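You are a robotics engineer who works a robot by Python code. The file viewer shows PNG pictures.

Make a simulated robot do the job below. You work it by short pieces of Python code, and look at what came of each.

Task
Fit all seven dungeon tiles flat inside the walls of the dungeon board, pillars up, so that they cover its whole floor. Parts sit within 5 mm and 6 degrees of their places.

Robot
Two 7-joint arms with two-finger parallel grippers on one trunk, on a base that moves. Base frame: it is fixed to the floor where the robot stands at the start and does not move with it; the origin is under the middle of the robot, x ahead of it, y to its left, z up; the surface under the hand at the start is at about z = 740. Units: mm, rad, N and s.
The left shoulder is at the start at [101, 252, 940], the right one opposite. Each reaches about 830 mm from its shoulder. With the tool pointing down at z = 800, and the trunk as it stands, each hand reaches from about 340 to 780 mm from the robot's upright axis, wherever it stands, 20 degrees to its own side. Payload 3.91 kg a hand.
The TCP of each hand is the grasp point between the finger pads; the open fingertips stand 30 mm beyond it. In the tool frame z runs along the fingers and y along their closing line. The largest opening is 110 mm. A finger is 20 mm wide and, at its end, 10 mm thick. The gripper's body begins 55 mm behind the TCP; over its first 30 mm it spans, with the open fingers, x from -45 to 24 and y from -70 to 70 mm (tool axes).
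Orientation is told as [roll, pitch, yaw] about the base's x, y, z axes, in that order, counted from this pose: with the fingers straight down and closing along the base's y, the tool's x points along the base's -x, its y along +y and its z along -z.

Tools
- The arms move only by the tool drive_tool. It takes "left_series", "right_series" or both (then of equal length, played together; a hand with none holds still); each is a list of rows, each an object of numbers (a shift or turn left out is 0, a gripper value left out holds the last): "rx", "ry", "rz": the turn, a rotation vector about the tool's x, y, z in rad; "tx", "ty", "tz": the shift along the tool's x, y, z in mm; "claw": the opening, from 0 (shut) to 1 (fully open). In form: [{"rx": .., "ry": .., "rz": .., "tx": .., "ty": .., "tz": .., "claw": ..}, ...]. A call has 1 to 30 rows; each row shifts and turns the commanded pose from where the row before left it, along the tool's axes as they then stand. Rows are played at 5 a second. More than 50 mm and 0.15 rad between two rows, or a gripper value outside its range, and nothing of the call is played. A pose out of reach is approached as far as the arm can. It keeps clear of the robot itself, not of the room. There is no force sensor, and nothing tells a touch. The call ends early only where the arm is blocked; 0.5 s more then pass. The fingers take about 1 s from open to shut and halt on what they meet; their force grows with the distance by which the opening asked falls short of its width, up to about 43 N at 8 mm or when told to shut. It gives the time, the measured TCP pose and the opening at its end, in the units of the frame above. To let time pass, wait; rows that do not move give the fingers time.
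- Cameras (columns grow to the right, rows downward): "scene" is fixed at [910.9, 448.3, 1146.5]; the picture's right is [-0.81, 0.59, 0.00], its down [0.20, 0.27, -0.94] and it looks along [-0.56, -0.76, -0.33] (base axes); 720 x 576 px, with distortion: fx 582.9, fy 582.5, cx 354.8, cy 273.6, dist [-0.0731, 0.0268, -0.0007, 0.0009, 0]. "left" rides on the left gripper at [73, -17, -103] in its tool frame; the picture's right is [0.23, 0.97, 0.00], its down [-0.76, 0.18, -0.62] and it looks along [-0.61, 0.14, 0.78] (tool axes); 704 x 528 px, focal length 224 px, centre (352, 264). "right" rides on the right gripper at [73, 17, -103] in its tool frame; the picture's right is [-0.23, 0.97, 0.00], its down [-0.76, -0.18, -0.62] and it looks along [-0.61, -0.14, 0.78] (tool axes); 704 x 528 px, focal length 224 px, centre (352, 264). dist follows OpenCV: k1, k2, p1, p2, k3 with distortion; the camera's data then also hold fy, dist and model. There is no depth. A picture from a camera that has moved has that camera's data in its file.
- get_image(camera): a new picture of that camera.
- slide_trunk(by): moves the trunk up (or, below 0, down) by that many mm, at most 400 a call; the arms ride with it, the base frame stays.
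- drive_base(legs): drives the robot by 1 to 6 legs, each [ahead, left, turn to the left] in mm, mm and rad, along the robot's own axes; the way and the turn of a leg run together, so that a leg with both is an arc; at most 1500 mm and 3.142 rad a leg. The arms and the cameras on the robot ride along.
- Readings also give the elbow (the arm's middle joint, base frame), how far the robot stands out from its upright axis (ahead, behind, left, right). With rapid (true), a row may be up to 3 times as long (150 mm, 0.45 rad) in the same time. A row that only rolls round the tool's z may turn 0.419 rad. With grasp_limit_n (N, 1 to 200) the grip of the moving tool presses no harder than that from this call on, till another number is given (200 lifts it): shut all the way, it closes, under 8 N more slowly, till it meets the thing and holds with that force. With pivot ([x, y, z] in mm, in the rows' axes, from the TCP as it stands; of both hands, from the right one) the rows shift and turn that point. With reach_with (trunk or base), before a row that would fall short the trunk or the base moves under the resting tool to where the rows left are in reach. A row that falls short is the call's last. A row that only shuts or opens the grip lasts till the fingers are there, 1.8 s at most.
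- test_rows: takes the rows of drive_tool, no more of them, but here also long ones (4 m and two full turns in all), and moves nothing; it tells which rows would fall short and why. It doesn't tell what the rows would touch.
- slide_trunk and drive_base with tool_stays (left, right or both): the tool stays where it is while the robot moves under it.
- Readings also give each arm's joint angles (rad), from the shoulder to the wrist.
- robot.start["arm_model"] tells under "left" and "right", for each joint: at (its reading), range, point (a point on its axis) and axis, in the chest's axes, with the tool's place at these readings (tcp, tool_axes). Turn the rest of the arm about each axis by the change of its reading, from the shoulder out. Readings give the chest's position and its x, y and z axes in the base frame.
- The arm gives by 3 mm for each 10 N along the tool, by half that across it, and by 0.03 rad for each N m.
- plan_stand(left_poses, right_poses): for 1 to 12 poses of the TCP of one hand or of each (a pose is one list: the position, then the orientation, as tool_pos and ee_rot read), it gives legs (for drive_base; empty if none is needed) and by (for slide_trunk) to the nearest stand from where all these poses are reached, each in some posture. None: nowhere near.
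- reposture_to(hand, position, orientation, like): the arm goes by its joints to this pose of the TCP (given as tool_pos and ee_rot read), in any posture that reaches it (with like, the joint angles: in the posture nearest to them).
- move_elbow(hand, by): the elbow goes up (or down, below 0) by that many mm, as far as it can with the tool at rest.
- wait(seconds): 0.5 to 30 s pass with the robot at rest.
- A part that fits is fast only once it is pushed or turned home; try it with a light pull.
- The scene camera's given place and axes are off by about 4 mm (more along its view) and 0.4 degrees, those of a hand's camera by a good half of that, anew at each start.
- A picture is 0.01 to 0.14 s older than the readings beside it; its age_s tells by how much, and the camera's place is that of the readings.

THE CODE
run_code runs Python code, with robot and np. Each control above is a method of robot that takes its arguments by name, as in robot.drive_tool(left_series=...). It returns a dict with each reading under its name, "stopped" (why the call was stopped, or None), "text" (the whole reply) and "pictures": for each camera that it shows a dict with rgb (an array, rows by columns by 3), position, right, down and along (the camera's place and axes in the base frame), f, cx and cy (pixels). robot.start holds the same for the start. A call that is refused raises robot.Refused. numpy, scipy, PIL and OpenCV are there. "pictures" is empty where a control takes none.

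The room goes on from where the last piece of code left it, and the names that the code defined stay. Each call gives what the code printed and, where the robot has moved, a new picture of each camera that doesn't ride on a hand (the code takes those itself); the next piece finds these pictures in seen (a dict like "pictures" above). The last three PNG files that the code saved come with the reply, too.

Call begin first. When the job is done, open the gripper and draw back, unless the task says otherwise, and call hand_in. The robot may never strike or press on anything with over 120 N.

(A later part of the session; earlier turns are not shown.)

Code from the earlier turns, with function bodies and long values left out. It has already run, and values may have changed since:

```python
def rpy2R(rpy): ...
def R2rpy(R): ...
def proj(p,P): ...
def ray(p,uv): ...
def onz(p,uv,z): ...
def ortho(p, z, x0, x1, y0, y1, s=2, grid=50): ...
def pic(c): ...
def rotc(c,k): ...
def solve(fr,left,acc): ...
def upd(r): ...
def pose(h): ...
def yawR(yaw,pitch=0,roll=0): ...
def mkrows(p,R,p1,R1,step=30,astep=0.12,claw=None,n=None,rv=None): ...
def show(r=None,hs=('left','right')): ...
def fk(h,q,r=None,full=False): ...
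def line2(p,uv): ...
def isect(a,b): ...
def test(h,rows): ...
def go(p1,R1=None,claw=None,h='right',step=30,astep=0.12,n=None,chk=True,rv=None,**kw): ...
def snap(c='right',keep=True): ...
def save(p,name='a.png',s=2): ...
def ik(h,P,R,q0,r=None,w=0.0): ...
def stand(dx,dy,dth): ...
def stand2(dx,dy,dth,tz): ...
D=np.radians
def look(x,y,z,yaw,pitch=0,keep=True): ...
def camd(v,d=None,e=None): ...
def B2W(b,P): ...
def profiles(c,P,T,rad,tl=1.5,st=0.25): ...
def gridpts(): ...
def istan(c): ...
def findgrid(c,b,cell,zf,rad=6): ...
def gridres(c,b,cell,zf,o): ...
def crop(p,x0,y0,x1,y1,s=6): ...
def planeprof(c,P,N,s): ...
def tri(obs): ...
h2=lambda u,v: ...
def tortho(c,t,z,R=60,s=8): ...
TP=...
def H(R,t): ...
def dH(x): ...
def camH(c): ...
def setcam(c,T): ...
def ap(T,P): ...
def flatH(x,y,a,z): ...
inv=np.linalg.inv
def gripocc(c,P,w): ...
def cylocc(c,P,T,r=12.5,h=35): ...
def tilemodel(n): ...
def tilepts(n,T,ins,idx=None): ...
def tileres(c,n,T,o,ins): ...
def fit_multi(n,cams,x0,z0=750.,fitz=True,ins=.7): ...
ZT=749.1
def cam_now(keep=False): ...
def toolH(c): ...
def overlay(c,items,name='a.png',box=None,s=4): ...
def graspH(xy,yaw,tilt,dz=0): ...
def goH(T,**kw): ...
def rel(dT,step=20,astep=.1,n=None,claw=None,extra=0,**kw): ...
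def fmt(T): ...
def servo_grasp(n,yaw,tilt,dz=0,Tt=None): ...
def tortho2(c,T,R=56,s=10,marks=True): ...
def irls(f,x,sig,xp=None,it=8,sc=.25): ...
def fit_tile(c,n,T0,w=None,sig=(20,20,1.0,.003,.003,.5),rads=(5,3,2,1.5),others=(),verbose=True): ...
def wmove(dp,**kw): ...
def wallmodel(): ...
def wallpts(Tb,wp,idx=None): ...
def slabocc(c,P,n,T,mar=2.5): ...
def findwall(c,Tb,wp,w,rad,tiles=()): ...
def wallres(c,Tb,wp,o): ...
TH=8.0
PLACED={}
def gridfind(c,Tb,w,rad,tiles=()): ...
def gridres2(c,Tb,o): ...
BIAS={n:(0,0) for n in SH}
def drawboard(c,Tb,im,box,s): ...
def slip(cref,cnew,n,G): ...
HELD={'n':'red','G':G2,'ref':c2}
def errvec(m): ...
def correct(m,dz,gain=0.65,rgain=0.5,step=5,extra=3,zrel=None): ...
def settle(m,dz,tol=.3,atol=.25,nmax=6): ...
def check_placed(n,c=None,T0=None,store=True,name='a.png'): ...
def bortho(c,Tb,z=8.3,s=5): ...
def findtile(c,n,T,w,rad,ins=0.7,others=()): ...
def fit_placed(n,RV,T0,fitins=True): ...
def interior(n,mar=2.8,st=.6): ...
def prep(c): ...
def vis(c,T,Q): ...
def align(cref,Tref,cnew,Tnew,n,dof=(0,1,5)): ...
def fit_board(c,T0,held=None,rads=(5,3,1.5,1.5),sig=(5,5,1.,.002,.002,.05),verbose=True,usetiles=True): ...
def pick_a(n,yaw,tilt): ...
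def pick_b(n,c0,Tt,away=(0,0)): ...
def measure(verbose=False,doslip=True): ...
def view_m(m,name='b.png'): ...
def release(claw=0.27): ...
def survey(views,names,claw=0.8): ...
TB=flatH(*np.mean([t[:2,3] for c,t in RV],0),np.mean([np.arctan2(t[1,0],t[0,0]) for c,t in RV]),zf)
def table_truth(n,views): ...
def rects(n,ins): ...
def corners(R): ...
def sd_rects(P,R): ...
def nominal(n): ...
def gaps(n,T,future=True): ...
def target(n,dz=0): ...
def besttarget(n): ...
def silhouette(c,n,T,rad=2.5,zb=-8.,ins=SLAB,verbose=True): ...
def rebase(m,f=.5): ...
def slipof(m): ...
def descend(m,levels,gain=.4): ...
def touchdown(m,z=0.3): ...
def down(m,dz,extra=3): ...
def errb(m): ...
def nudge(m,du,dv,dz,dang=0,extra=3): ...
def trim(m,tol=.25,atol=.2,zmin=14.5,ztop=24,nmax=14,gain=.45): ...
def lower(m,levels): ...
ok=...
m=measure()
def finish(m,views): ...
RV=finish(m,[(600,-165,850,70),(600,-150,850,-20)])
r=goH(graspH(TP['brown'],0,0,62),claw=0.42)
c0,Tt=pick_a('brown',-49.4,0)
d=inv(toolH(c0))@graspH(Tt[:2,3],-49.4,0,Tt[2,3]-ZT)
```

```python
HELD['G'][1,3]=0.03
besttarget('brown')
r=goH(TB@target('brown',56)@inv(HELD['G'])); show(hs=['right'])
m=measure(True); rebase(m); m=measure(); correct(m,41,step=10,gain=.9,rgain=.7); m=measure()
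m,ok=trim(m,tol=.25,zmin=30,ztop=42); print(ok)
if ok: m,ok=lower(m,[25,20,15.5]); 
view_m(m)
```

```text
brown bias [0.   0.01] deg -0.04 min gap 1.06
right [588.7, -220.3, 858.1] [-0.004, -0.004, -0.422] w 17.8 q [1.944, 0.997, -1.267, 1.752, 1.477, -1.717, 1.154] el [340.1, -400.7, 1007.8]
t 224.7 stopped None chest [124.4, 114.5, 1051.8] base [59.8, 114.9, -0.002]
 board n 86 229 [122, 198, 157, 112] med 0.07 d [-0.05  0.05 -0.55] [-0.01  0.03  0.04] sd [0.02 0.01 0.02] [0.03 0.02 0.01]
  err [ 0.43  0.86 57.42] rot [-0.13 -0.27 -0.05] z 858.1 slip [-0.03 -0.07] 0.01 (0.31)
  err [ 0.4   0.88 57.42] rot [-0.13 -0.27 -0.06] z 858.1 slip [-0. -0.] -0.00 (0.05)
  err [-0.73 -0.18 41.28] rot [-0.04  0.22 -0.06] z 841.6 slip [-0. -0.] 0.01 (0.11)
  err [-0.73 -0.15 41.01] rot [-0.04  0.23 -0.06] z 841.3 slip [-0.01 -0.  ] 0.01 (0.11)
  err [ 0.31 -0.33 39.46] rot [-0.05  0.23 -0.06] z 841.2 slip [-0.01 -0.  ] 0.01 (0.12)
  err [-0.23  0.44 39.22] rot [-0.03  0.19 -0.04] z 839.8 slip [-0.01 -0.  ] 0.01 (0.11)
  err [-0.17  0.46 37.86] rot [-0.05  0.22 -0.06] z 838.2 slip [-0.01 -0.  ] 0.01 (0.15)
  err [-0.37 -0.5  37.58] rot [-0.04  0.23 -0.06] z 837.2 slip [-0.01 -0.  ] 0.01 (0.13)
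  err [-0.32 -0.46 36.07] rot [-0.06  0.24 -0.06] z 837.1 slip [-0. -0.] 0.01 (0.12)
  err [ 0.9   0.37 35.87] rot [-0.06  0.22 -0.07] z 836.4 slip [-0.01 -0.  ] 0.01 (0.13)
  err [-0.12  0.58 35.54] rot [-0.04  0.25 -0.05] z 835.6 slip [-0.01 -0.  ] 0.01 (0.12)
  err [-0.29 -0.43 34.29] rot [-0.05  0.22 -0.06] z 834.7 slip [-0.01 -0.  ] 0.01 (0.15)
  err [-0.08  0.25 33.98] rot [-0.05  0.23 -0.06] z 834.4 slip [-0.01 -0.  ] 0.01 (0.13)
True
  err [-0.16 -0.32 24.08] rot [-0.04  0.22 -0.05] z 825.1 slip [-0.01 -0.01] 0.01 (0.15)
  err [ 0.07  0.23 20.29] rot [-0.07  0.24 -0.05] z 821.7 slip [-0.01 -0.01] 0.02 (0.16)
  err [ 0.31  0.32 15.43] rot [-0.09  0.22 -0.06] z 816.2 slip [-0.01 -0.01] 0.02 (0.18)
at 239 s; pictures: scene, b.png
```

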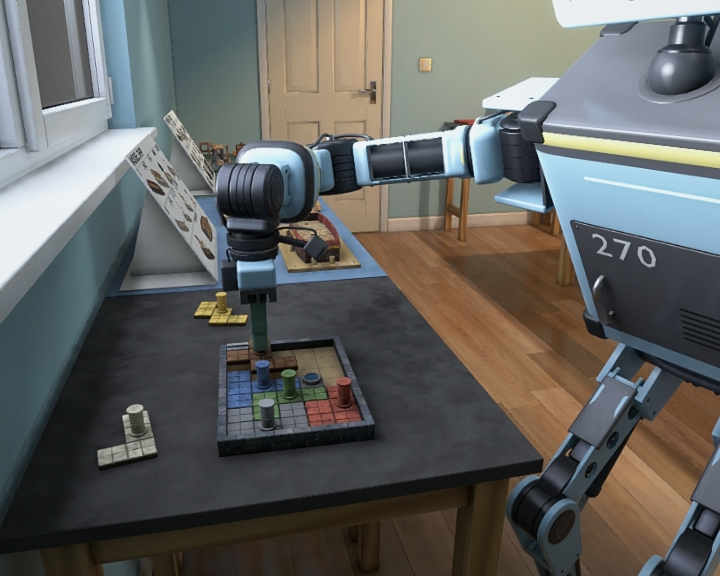

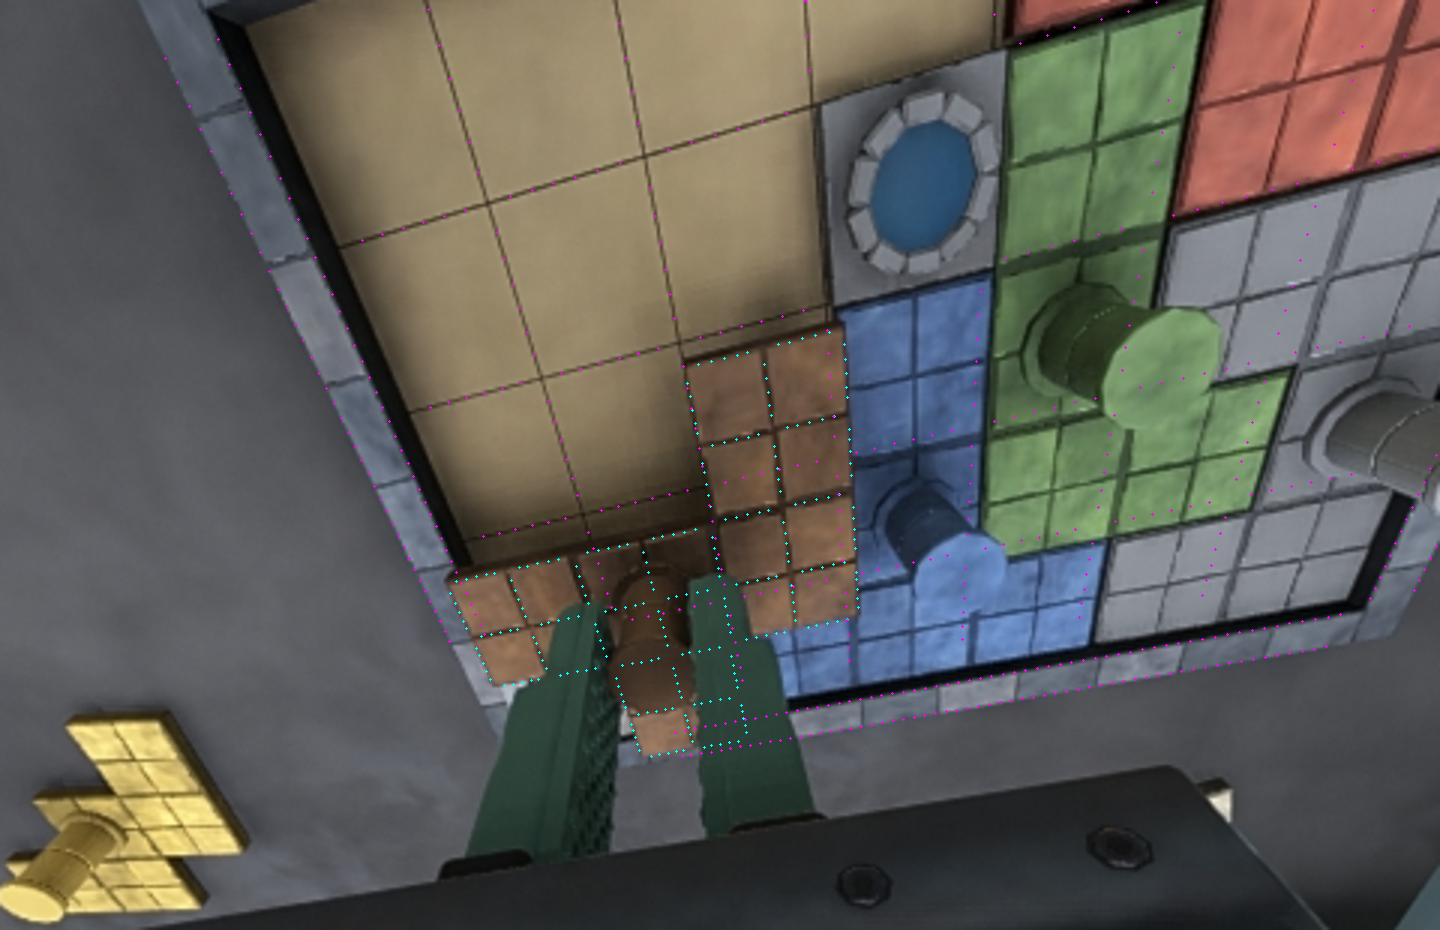

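```python
m,ok=lower(m,[11.5,9,6.5,3.5,1.2,.2]); view_m(m)
```

```text
err [ 0.27  0.34 11.43] rot [-0.09  0.23 -0.05] z 812.5 slip [-0.02 -0.02] 0.02 (0.18)
  err [0.29 0.43 9.56] rot [-0.08  0.24 -0.07] z 810.0 slip [-0.01 -0.02] 0.01 (0.19)
  err [0.21 0.45 6.37] rot [-0.1   0.22 -0.06] z 806.5 slip [-0.01 -0.02] 0.02 (0.18)
  err [0.2  0.46 3.03] rot [-0.08  0.24 -0.05] z 803.4 slip [-0.02 -0.01] 0.02 (0.22)
  err [0.2  0.46 1.82] rot [-0.09  0.24 -0.06] z 801.9 slip [-0.02 -0.01] 0.02 (0.22)
  err [ 0.14  0.51 -0.02] rot [-0.1   0.23 -0.04] z 800.8 slip [-0.02 -0.01] 0.03 (0.22)
at 245 s; pictures: scene, b.png
```

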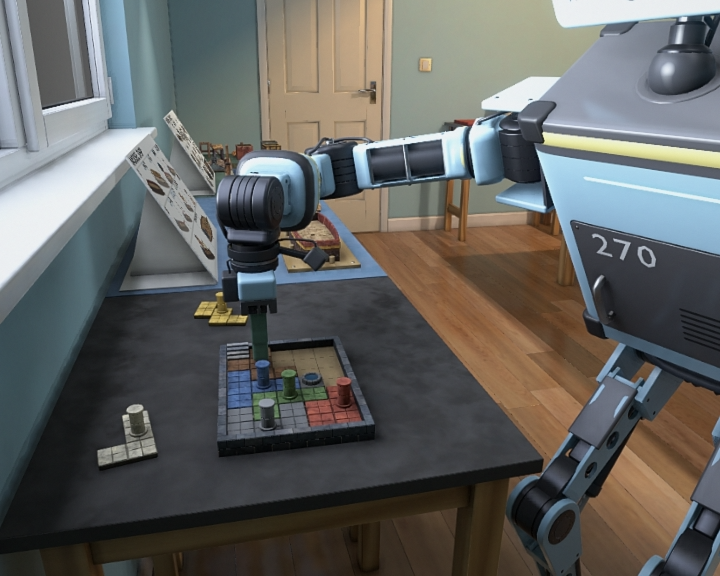

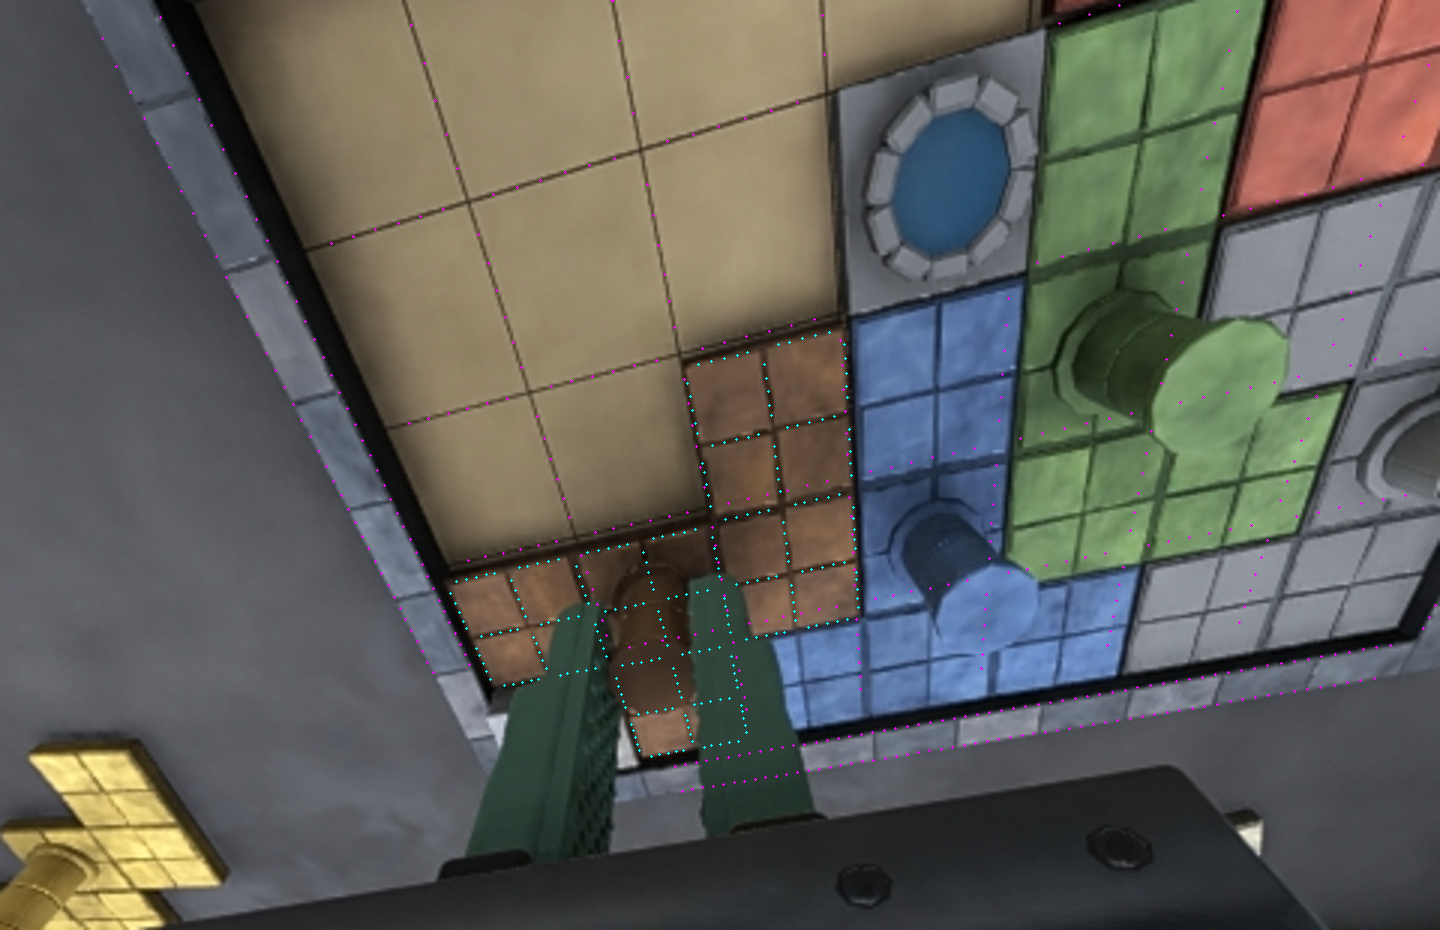

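```python
RV=finish(m,[(585,-200,850,-20),(585,-205,850,60)])
bortho(*RV[0]).save('b.png')
go([560,-320,865],yawR(D(-30)),claw=0.42)
r=goH(graspH(TP['yellow'],-124.2,0,62),claw=0.42)
if r: c0,Tt=pick_a('yellow',-124.2,0)
```

```text
width 30.1
expected [0.14 0.52]
 board n 66 244 [] med 0.07 d [-0.07  1.14  0.87] [ 0.08 -0.03 -0.09] sd [0.02 0.02 0.02] [0.02 0.03 0.01]
 board n 63 147 [] med 0.05 d [-0.14  0.43 -1.2 ] [ 0.04 -0.02 -0.08] sd [0.03 0.03 0.05] [0.06 0.05 0.02]
red [-0.45  0.23] deg -0.37 z 7.82 ins 0.99 med 0.27 [183, 12]
    board axes [-0.45  0.23]
grey [-0.68 -0.61] deg 0.04 z 7.87 ins 1.11 med 0.13 [168, 17]
    board axes [-0.61  0.68]
green [ 0.01 -0.73] deg 0.04 z 7.87 ins 1.25 med 0.17 [139, 58]
    board axes [-0.01  0.73]
blue [ 0.11 -0.34] deg -0.12 z 7.77 ins 1.08 med 0.13 [152, 204]
    board axes [-0.11  0.34]
brown [ 0.15 -0.12] deg -0.04 z 7.84 ins 1.13 med 0.16 [197, 204]
    board axes [0.12 0.15]
 fit yellow n 179 med 0.14 d [-1.15 -0.24 -1.79] [0.04 0.   0.09] sd [0.06 0.04 0.2 ] [0.15 0.16 0.07]
 move [-0.43 -0.02 42.36][ 0.07 -0.01  0.02]
 fit yellow n 162 med 0.20 d [ 1.65 -0.66 -0.37] [-0.01  0.03  0.08] sd [0.07 0.05 0.18] [0.15 0.16 0.08]
 move [ 0.38  0.14 -0.25][-0.09 -0.04  0.02]
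 fit yellow n 162 med 0.17 d [ 1.7  -0.6  -0.42] [-0.02  0.03  0.04] sd [0.06 0.04 0.16] [0.14 0.15 0.07]
 move [0.36 0.12 0.06][-0.07 -0.06  0.01]
right [547.7, -446.6, 792.0] [0.0, 0.0, -2.168] w 45.8 q [1.738, 1.333, -1.239, 1.463, 1.484, -1.489, 2.283] el [243.1, -452.6, 1009.4]
t 261.2 stopped None chest [123.4, 115.4, 1053.9] base [59.8, 114.8, -0.002]
at 261 s; pictures: scene, b.png, a.png
```

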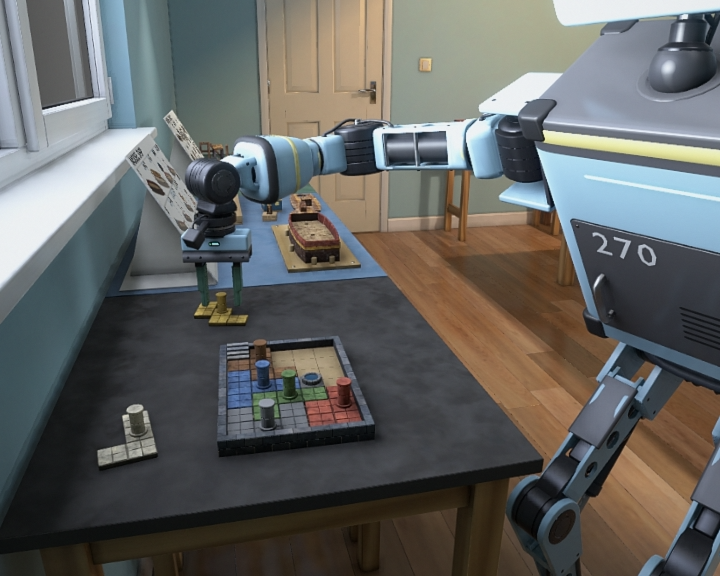

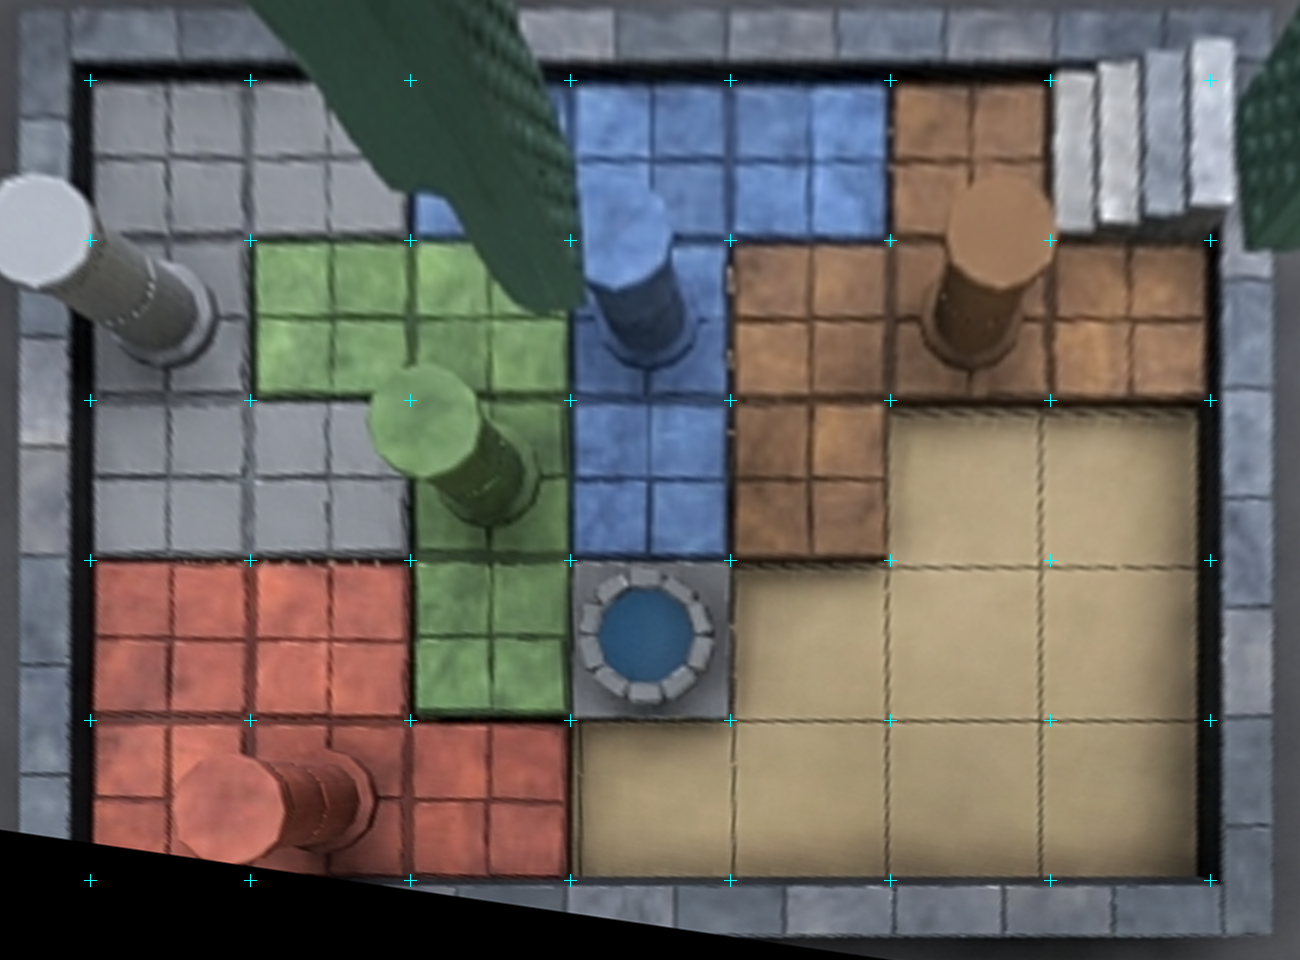

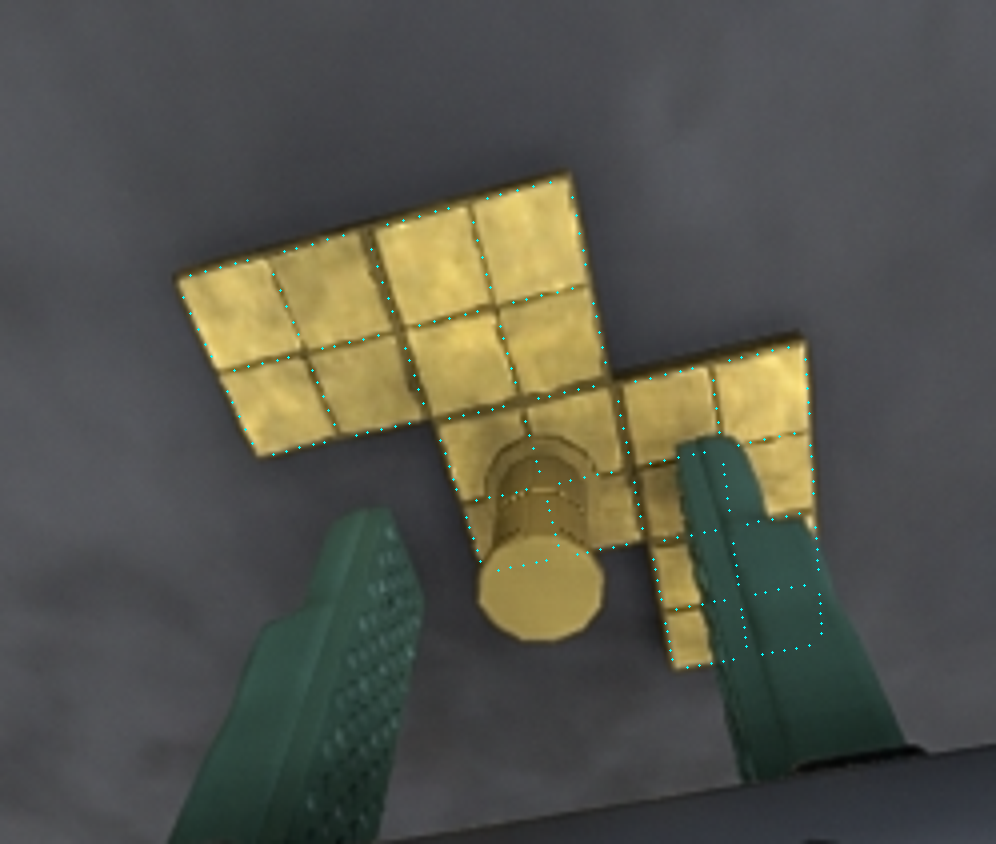

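```python
pick_b('yellow',c0,Tt,away=(0,15))
silhouette(HELD['ref'],'yellow',toolH(HELD['ref'])@HELD['G'])
HELD['G'][1,3]=0.5*HELD['G'][1,3]-0.05
besttarget('yellow')
r=go([540,-340,862],yawR(D(-28)))
if r: r=goH(TB@target('yellow',56)@inv(HELD['G'])); show(hs=['right'])
m=measure(True); view_m(m)
```

```text
width 17.9
 fit yellow n 175 med 0.18 d [-0.06 -0.11 -0.28] [-0.03  0.02 -0.11] sd [0.06 0.04 0.13] [0.1  0.1  0.06]
 slip [-0.01  0.02] deg -0.02 rms 0.16 7097
 fit yellow n 175 med 0.16 d [-0.02  0.    0.03] [-0.04  0.04 -0.01] sd [0.05 0.04 0.12] [0.13 0.14 0.06]
G [ 0.39  0.09 41.99][ -0.1  179.99  -0.01]  vs first [-0.04  0.02  0.03][-0.04  0.04 -0.04]
yellow bias [ 0.07 -0.01] deg -0.02 min gap 1.08
right [544.3, -164.9, 855.9] [0.007, 0.001, 1.15] w 17.9 q [1.913, 0.974, -1.239, 1.963, 1.499, -1.742, -0.188] el [350.9, -394.8, 995.9]
t 271.8 stopped None chest [124.3, 115.3, 1048.9] base [59.8, 114.8, -0.002]
 board n 36 163 [3, 27, 0, 132, 123] med 0.07 d [ 0.35 -1.12  0.3 ] [ 0.06  0.01 -0.05] sd [0.02 0.03 0.06] [0.06 0.04 0.02]
  err [-0.21  0.68 55.16] rot [ 0.48 -0.06  0.32] z 855.9 slip [ 0.03 -0.37] 0.03 (0.40)
at 272 s; pictures: scene, a.png, b.png
```

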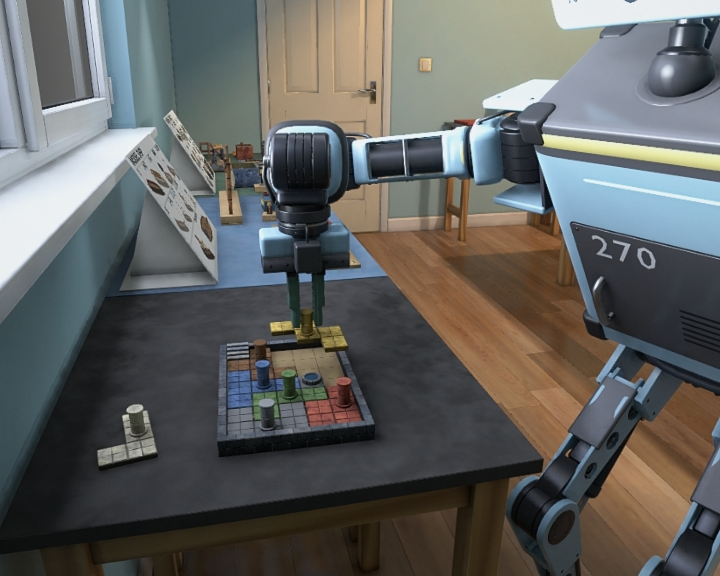

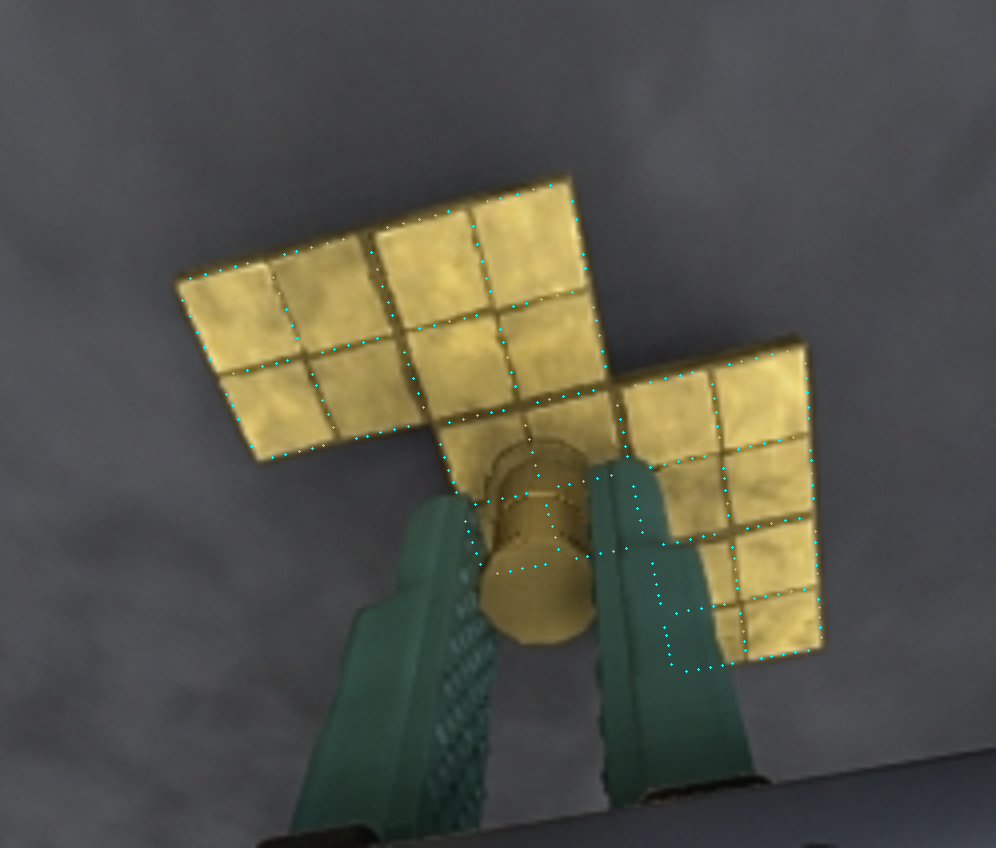

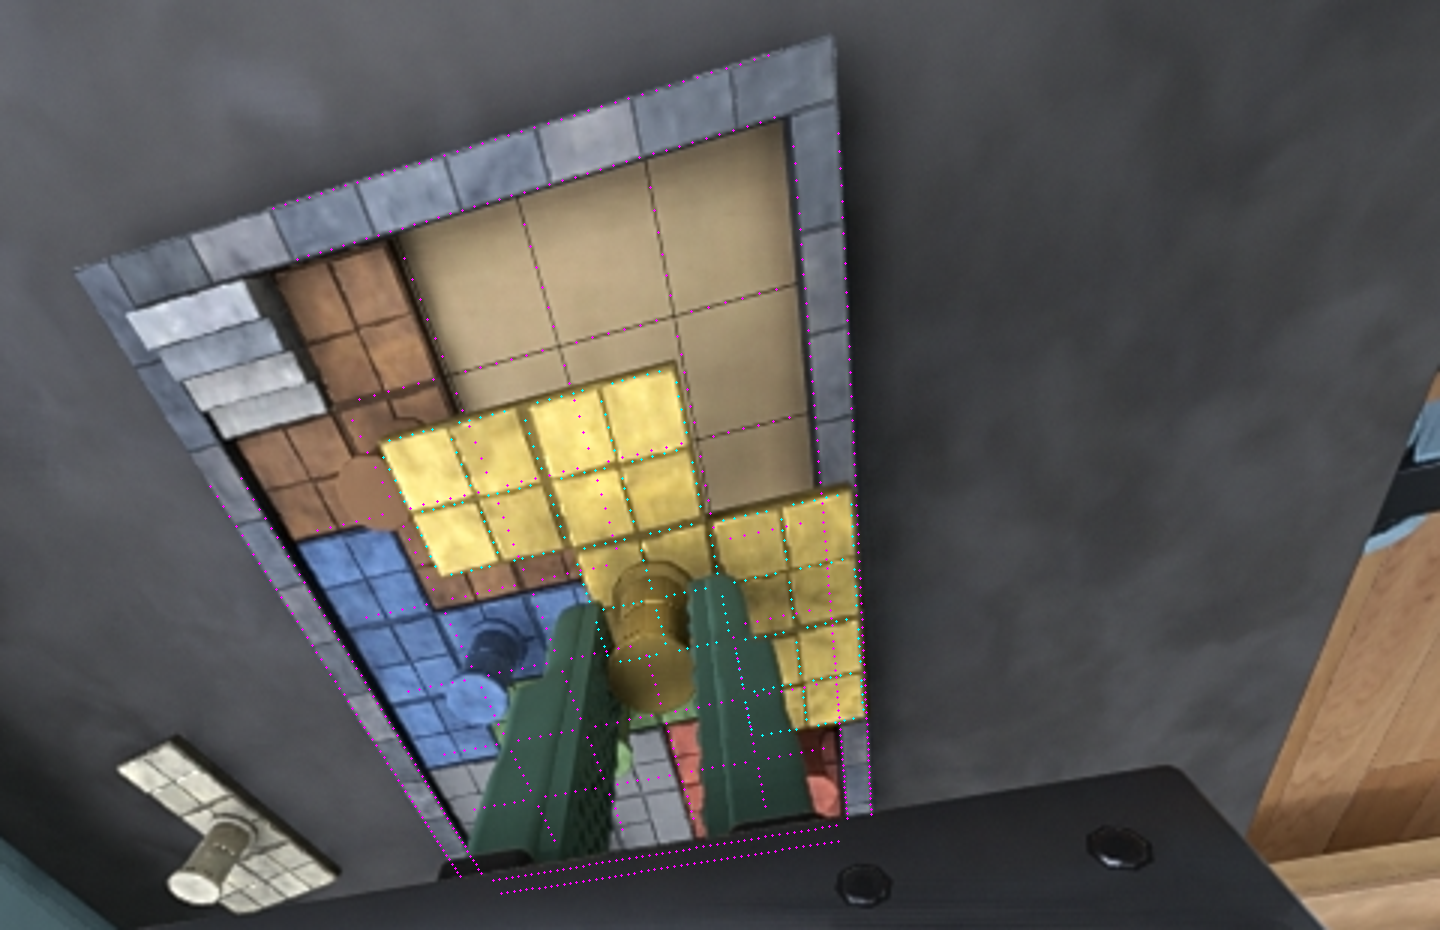

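```python
rebase(m); m=measure(); correct(m,26,step=10,gain=.8,rgain=.6); m=measure()
m,ok=trim(m,tol=.3,zmin=15,ztop=26,gain=.35); print(ok)
if ok: m,ok=lower(m,[14,11.5,9,6.5,3.5,1.3]); 
view_m(m)
```

```text
err [-0.2   0.49 55.15] rot [ 0.47 -0.06  0.31] z 855.9 slip [-0. -0.] -0.00 (0.03)
  err [ 0.13  0.55 26.37] rot [-0.05 -0.   -0.28] z 826.2 slip [0.   0.02] 0.00 (0.19)
  err [ 0.04  0.48 26.11] rot [-0.07  0.02 -0.16] z 826.0 slip [0.   0.02] -0.01 (0.16)
  err [ 0.11  0.46 24.89] rot [-0.06  0.   -0.12] z 825.8 slip [-0.    0.02] 0.00 (0.16)
  err [-0.15 -0.53 23.62] rot [-0.06  0.   -0.14] z 824.2 slip [0.   0.03] 0.01 (0.16)
  err [-0.08 -0.51 23.67] rot [-0.1 -0.  -0.1] z 824.3 slip [0.   0.03] 0.01 (0.16)
  err [ 0.17  0.5  22.46] rot [-0.05 -0.   -0.12] z 824.3 slip [0.01 0.03] 0.01 (0.17)
  err [ 0.07  0.47 21.19] rot [-0.06  0.02 -0.13] z 822.2 slip [0.01 0.03] 0.01 (0.17)
  err [-0.11 -0.5  20.94] rot [-0.05 -0.02  0.38] z 822.4 slip [0.01 0.03] 0.00 (0.17)
  err [ 0.23  0.53 19.72] rot [-0.02 -0.04  0.37] z 821.2 slip [0.01 0.03] -0.01 (0.20)
  err [-0.22 -0.45 19.41] rot [-0.03 -0.02 -0.16] z 820.0 slip [0.02 0.03] 0.00 (0.18)
  err [-0.17 -0.43 18.06] rot [-0.08  0.03 -0.16] z 818.1 slip [0.02 0.03] 0.00 (0.20)
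  err [ 0.12  0.6  17.91] rot [-0.05 -0.04 -0.14] z 818.2 slip [0.03 0.03] -0.00 (0.20)
  err [ 0.08  0.59 16.59] rot [-0.05  0.01 -0.17] z 816.8 slip [0.03 0.04] 0.00 (0.22)
  err [ 0.1   0.6  15.35] rot [-0.09  0.01  0.37] z 816.3 slip [0.03 0.04] -0.01 (0.20)
  err [ 0.14 -0.12 27.49] rot [-0.08 -0.05  0.37] z 828.1 slip [0.03 0.03] -0.01 (0.18)
  err [-0.03 -0.03 24.96] rot [-0.04 -0.03  0.36] z 825.2 slip [0.03 0.02] -0.01 (0.19)
False
at 287 s; pictures: scene, b.png
```

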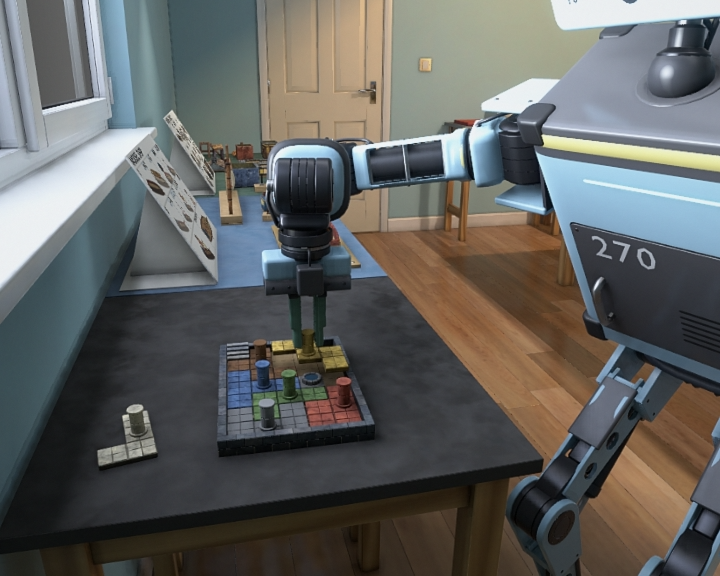

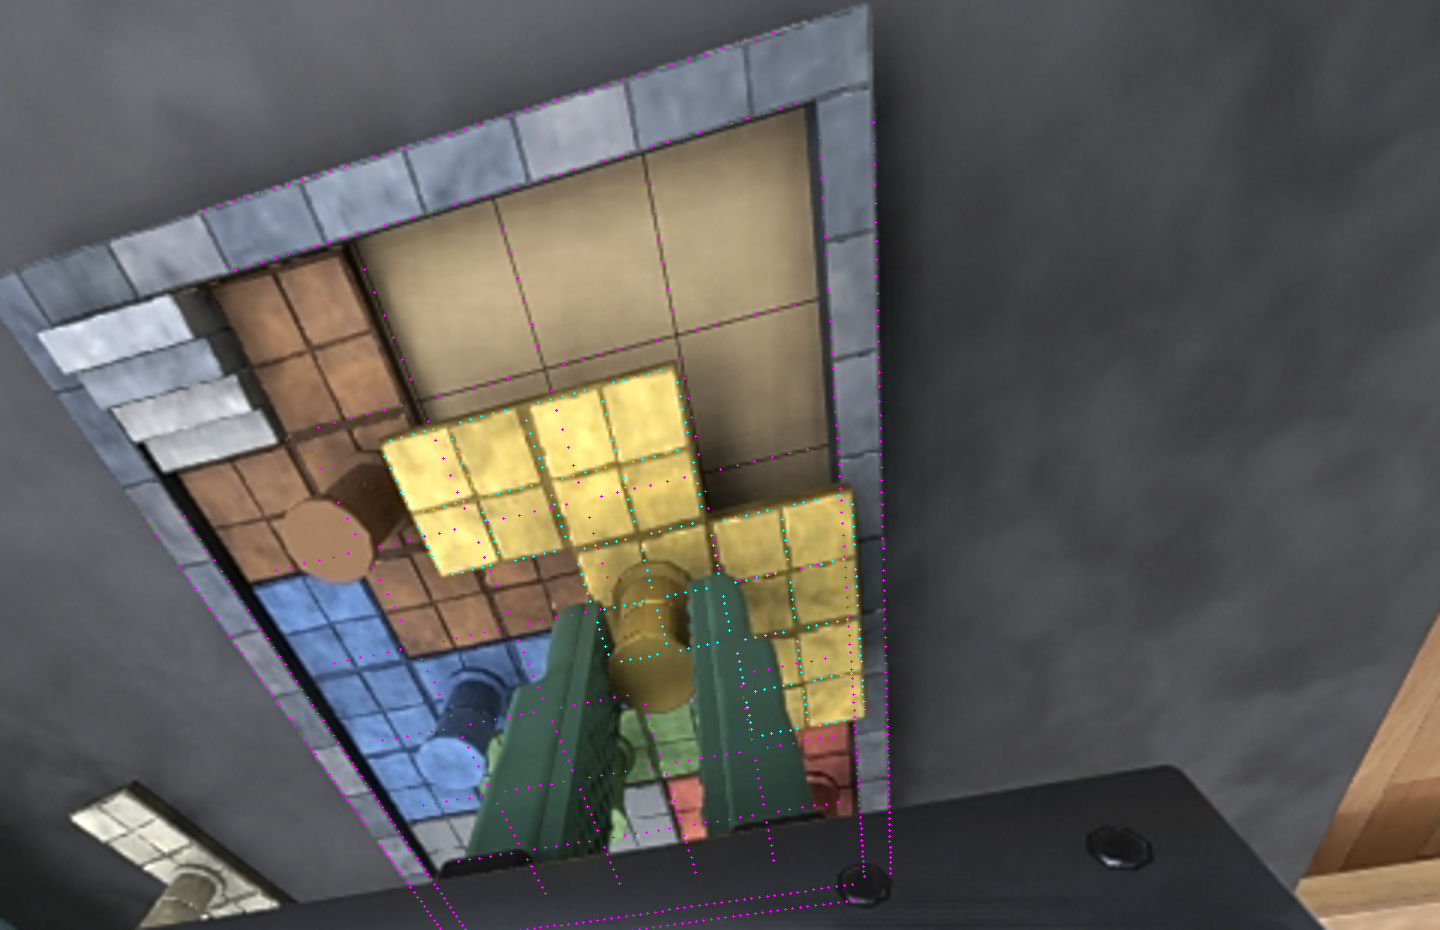

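```python
def mingap(m):
    Tr=inv(m[1])@m[2]; T=flatH(Tr[0,3],Tr[1,3],np.arctan2(Tr[1,0],Tr[0,0]),TH); return gaps(HELD['n'],T,False).min()
def insert(m,gmin=.42,nmax=30):
    for k in range(nmax):
        e=errb(m); g=mingap(m); a=errvec(m)[5]; print('     gap %.2f'%g)
        if slipof(m)[0]>.45 or slipof(m)[1]>.4: print('SLIP'); return m,False
        if e[2]<1.7: return m,True
        if g<gmin and e[2]>8.3:
            nudge(m,-e[0]*.3,-e[1]*.3,.25 if e[2]>14 or 9.2<e[2]<12 else 0,-a*.4)
        else:
            st=min(e[2]-1.0,4 if e[2]>18 else 2.2); z0=e[2]
            down(m,st); m=measure()
            if errb(m)[2]>z0-st+1.3: print('BLOCKED?'); return m,False
            continue
        m=measure()
    return m,False
nudge(m,0,0,1.5,D(-.15)); m=measure()
m,ok=insert(m); print(ok); view_m(m)
```

```text
err [-0.15 -0.06 23.28] rot [-0.11 -0.04 -0.13] z 824.1 slip [0.03 0.03] 0.00 (0.18)
     gap 0.98
  err [-0.24 -0.02 19.24] rot [-0.07  0.01 -0.15] z 819.3 slip [0.03 0.03] -0.01 (0.20)
     gap 0.88
  err [-0.04  0.11 15.19] rot [-0.09 -0.02 -0.13] z 815.4 slip [0.03 0.04] -0.00 (0.20)
     gap 0.88
  err [-0.15  0.13 12.88] rot [-0.12 -0.02 -0.14] z 814.8 slip [0.05 0.04] -0.01 (0.20)
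     gap 0.85
  err [-0.24  0.15 10.71] rot [-0.04  0.01 -0.19] z 812.3 slip [0.05 0.04] -0.02 (0.21)
     gap 0.80
  err [-0.26  0.17  8.81] rot [-0.07 -0.02 -0.16] z 809.3 slip [0.06 0.04] -0.02 (0.23)
     gap 0.80
  err [-0.3   0.14  6.51] rot [-0.07 -0.01 -0.17] z 806.5 slip [0.06 0.04] -0.03 (0.22)
     gap 0.81
  err [-0.3   0.18  4.29] rot [-0.05 -0.   -0.18] z 804.9 slip [0.06 0.03] -0.04 (0.23)
     gap 0.77
  err [-0.33  0.18  2.08] rot [-0.04 -0.05 -0.19] z 802.3 slip [0.07 0.03] -0.06 (0.24)
     gap 0.75
  err [-0.34  0.22  0.86] rot [-0.03 -0.05 -0.2 ] z 800.9 slip [0.07 0.03] -0.06 (0.24)
     gap 0.72
True
at 296 s; pictures: scene, b.png
```

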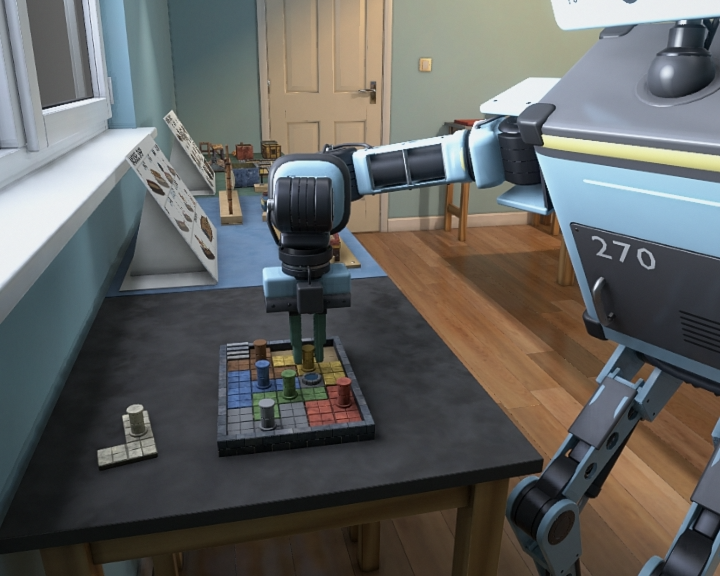

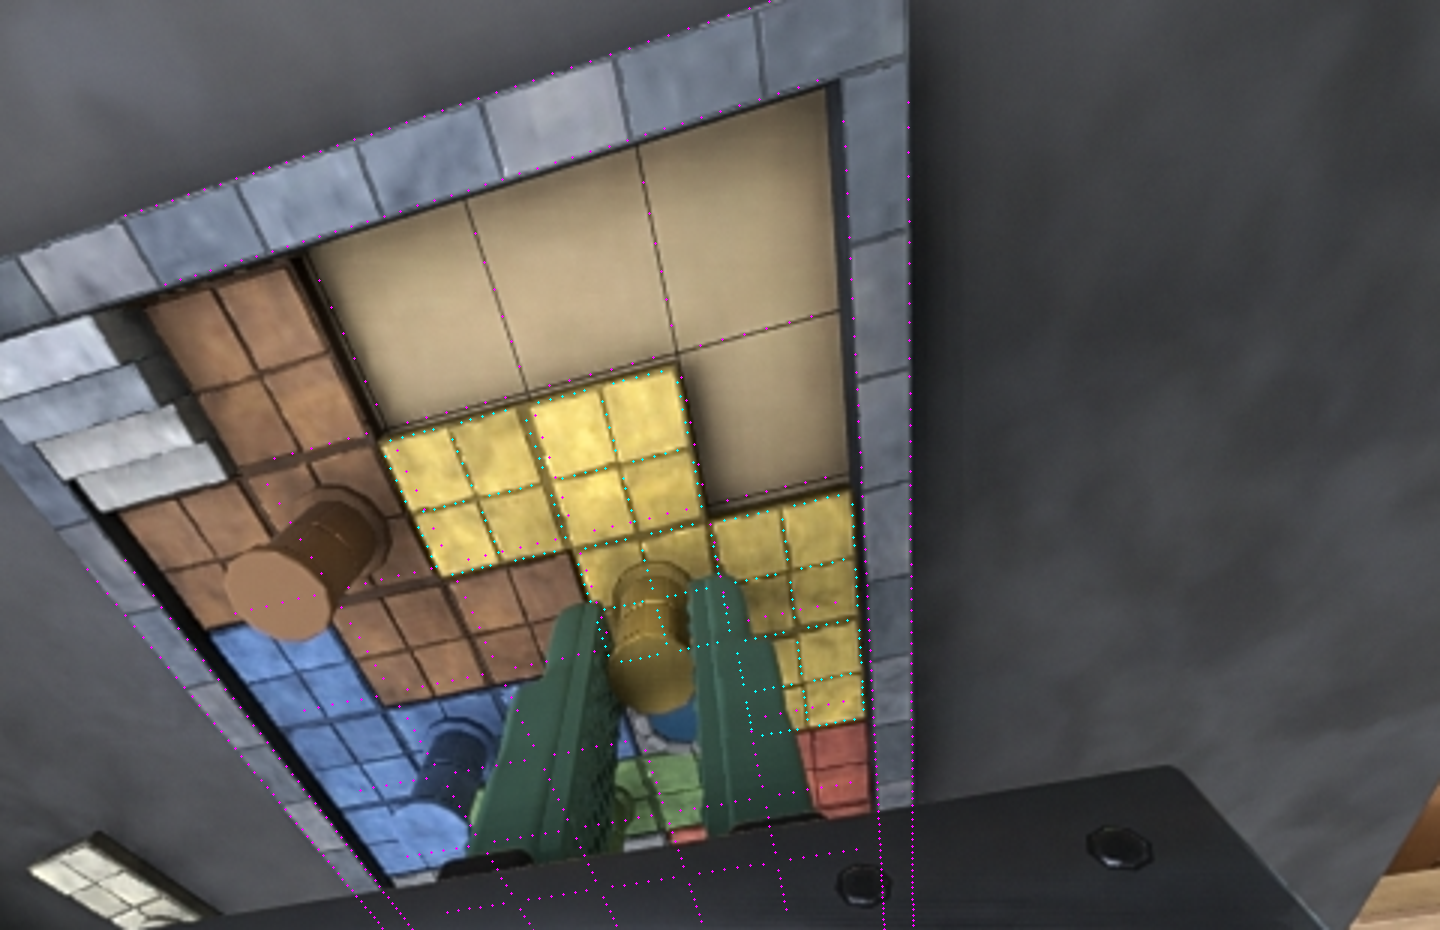

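```python
down(m,.6); m=measure()
RV=finish(m,[(545,-190,850,60),(560,-210,850,-20),(560,-200,850,-90)])
bortho(*RV[1]).save('b.png')
go([640,-170,865],yawR(D(-22.5),D(-5)),claw=0.42)
r=goH(graspH((735,-150),-22.5,10,55))
if r: c0,Tt=pick_a('white',-22.5,10)
```

```text
err [-0.37  0.2   0.9 ] rot [-0.03 -0.04 -0.21] z 801.0 slip [0.07 0.03] -0.06 (0.23)
 width 30.1
expected [-0.3   0.18]
 board n 18 55 [] med 0.05 d [-0.27 -0.29 -0.06] [-0.04 -0.11 -0.02] sd [0.09 0.08 0.11] [0.09 0.08 0.05]
 board n 18 278 [] med 0.08 d [-0.06 -0.44  0.77] [-0.01 -0.13  0.12] sd [0.03 0.01 0.03] [0.03 0.04 0.01]
 board n 14 232 [] med 0.07 d [ 0.58  0.78 -0.79] [-0.02 -0.01 -0.01] sd [0.07 0.03 0.04] [0.07 0.04 0.02]
red [-0.03  0.4 ] deg -0.56 z 8.55 ins 1.14 med 0.27 [62, 196, 59]
    board axes [-0.03  0.4 ]
grey [-0.57  0.12] deg -0.01 z 8.60 ins 1.07 med 0.18 [5, 176, 59]
    board axes [0.12 0.57]
green [-0.14 -0.76] deg -0.02 z 7.92 ins 1.20 med 0.21 [83, 129, 134]
    board axes [0.14 0.76]
blue [-0.06 -0.25] deg -0.13 z 7.93 ins 1.08 med 0.15 [126, 131, 208]
    board axes [0.06 0.25]
brown [ 0.08 -0.19] deg -0.18 z 8.12 ins 1.26 med 0.14 [192, 191, 163]
    board axes [0.19 0.08]
yellow [ 0.   -0.36] deg -0.19 z 7.95 ins 1.08 med 0.20 [190, 220, 197]
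    board axes [-0.    0.36]
 fit white n 150 med 0.19 d [-0.42 -0.02  0.24] [0.09 0.08 0.05] sd [0.06 0.13 0.24] [0.15 0.15 0.11]
 move [ 8.4  -0.89 41.84][ 0.32  0.09 -0.26]
 fit white n 80 med 0.18 d [ 1.04 -0.15 -0.36] [ 0.01  0.05 -0.02] sd [0.07 0.18 0.28] [0.16 0.16 0.14]
 move [-0.09  0.57 -0.35][-0.31  0.14 -0.12]
 fit white n 80 med 0.17 d [ 0.6   0.69 -0.47] [ 0.02  0.04 -0.08] sd [0.06 0.17 0.27] [0.16 0.16 0.13]
 move [ 0.34 -0.48  0.43][-0.32  0.1  -0.2 ]
right [779.5, -162.0, 791.4] [-0.004, -0.178, -0.396] w 46.4 q [1.953, 0.396, -1.299, 0.815, 1.175, -1.459, 0.794] el [453.2, -240.2, 983.0]
t 313.8 stopped None chest [124.3, 114.9, 1050.8] base [59.8, 114.8, -0.002]
at 314 s; pictures: scene, b.png, a.png
```

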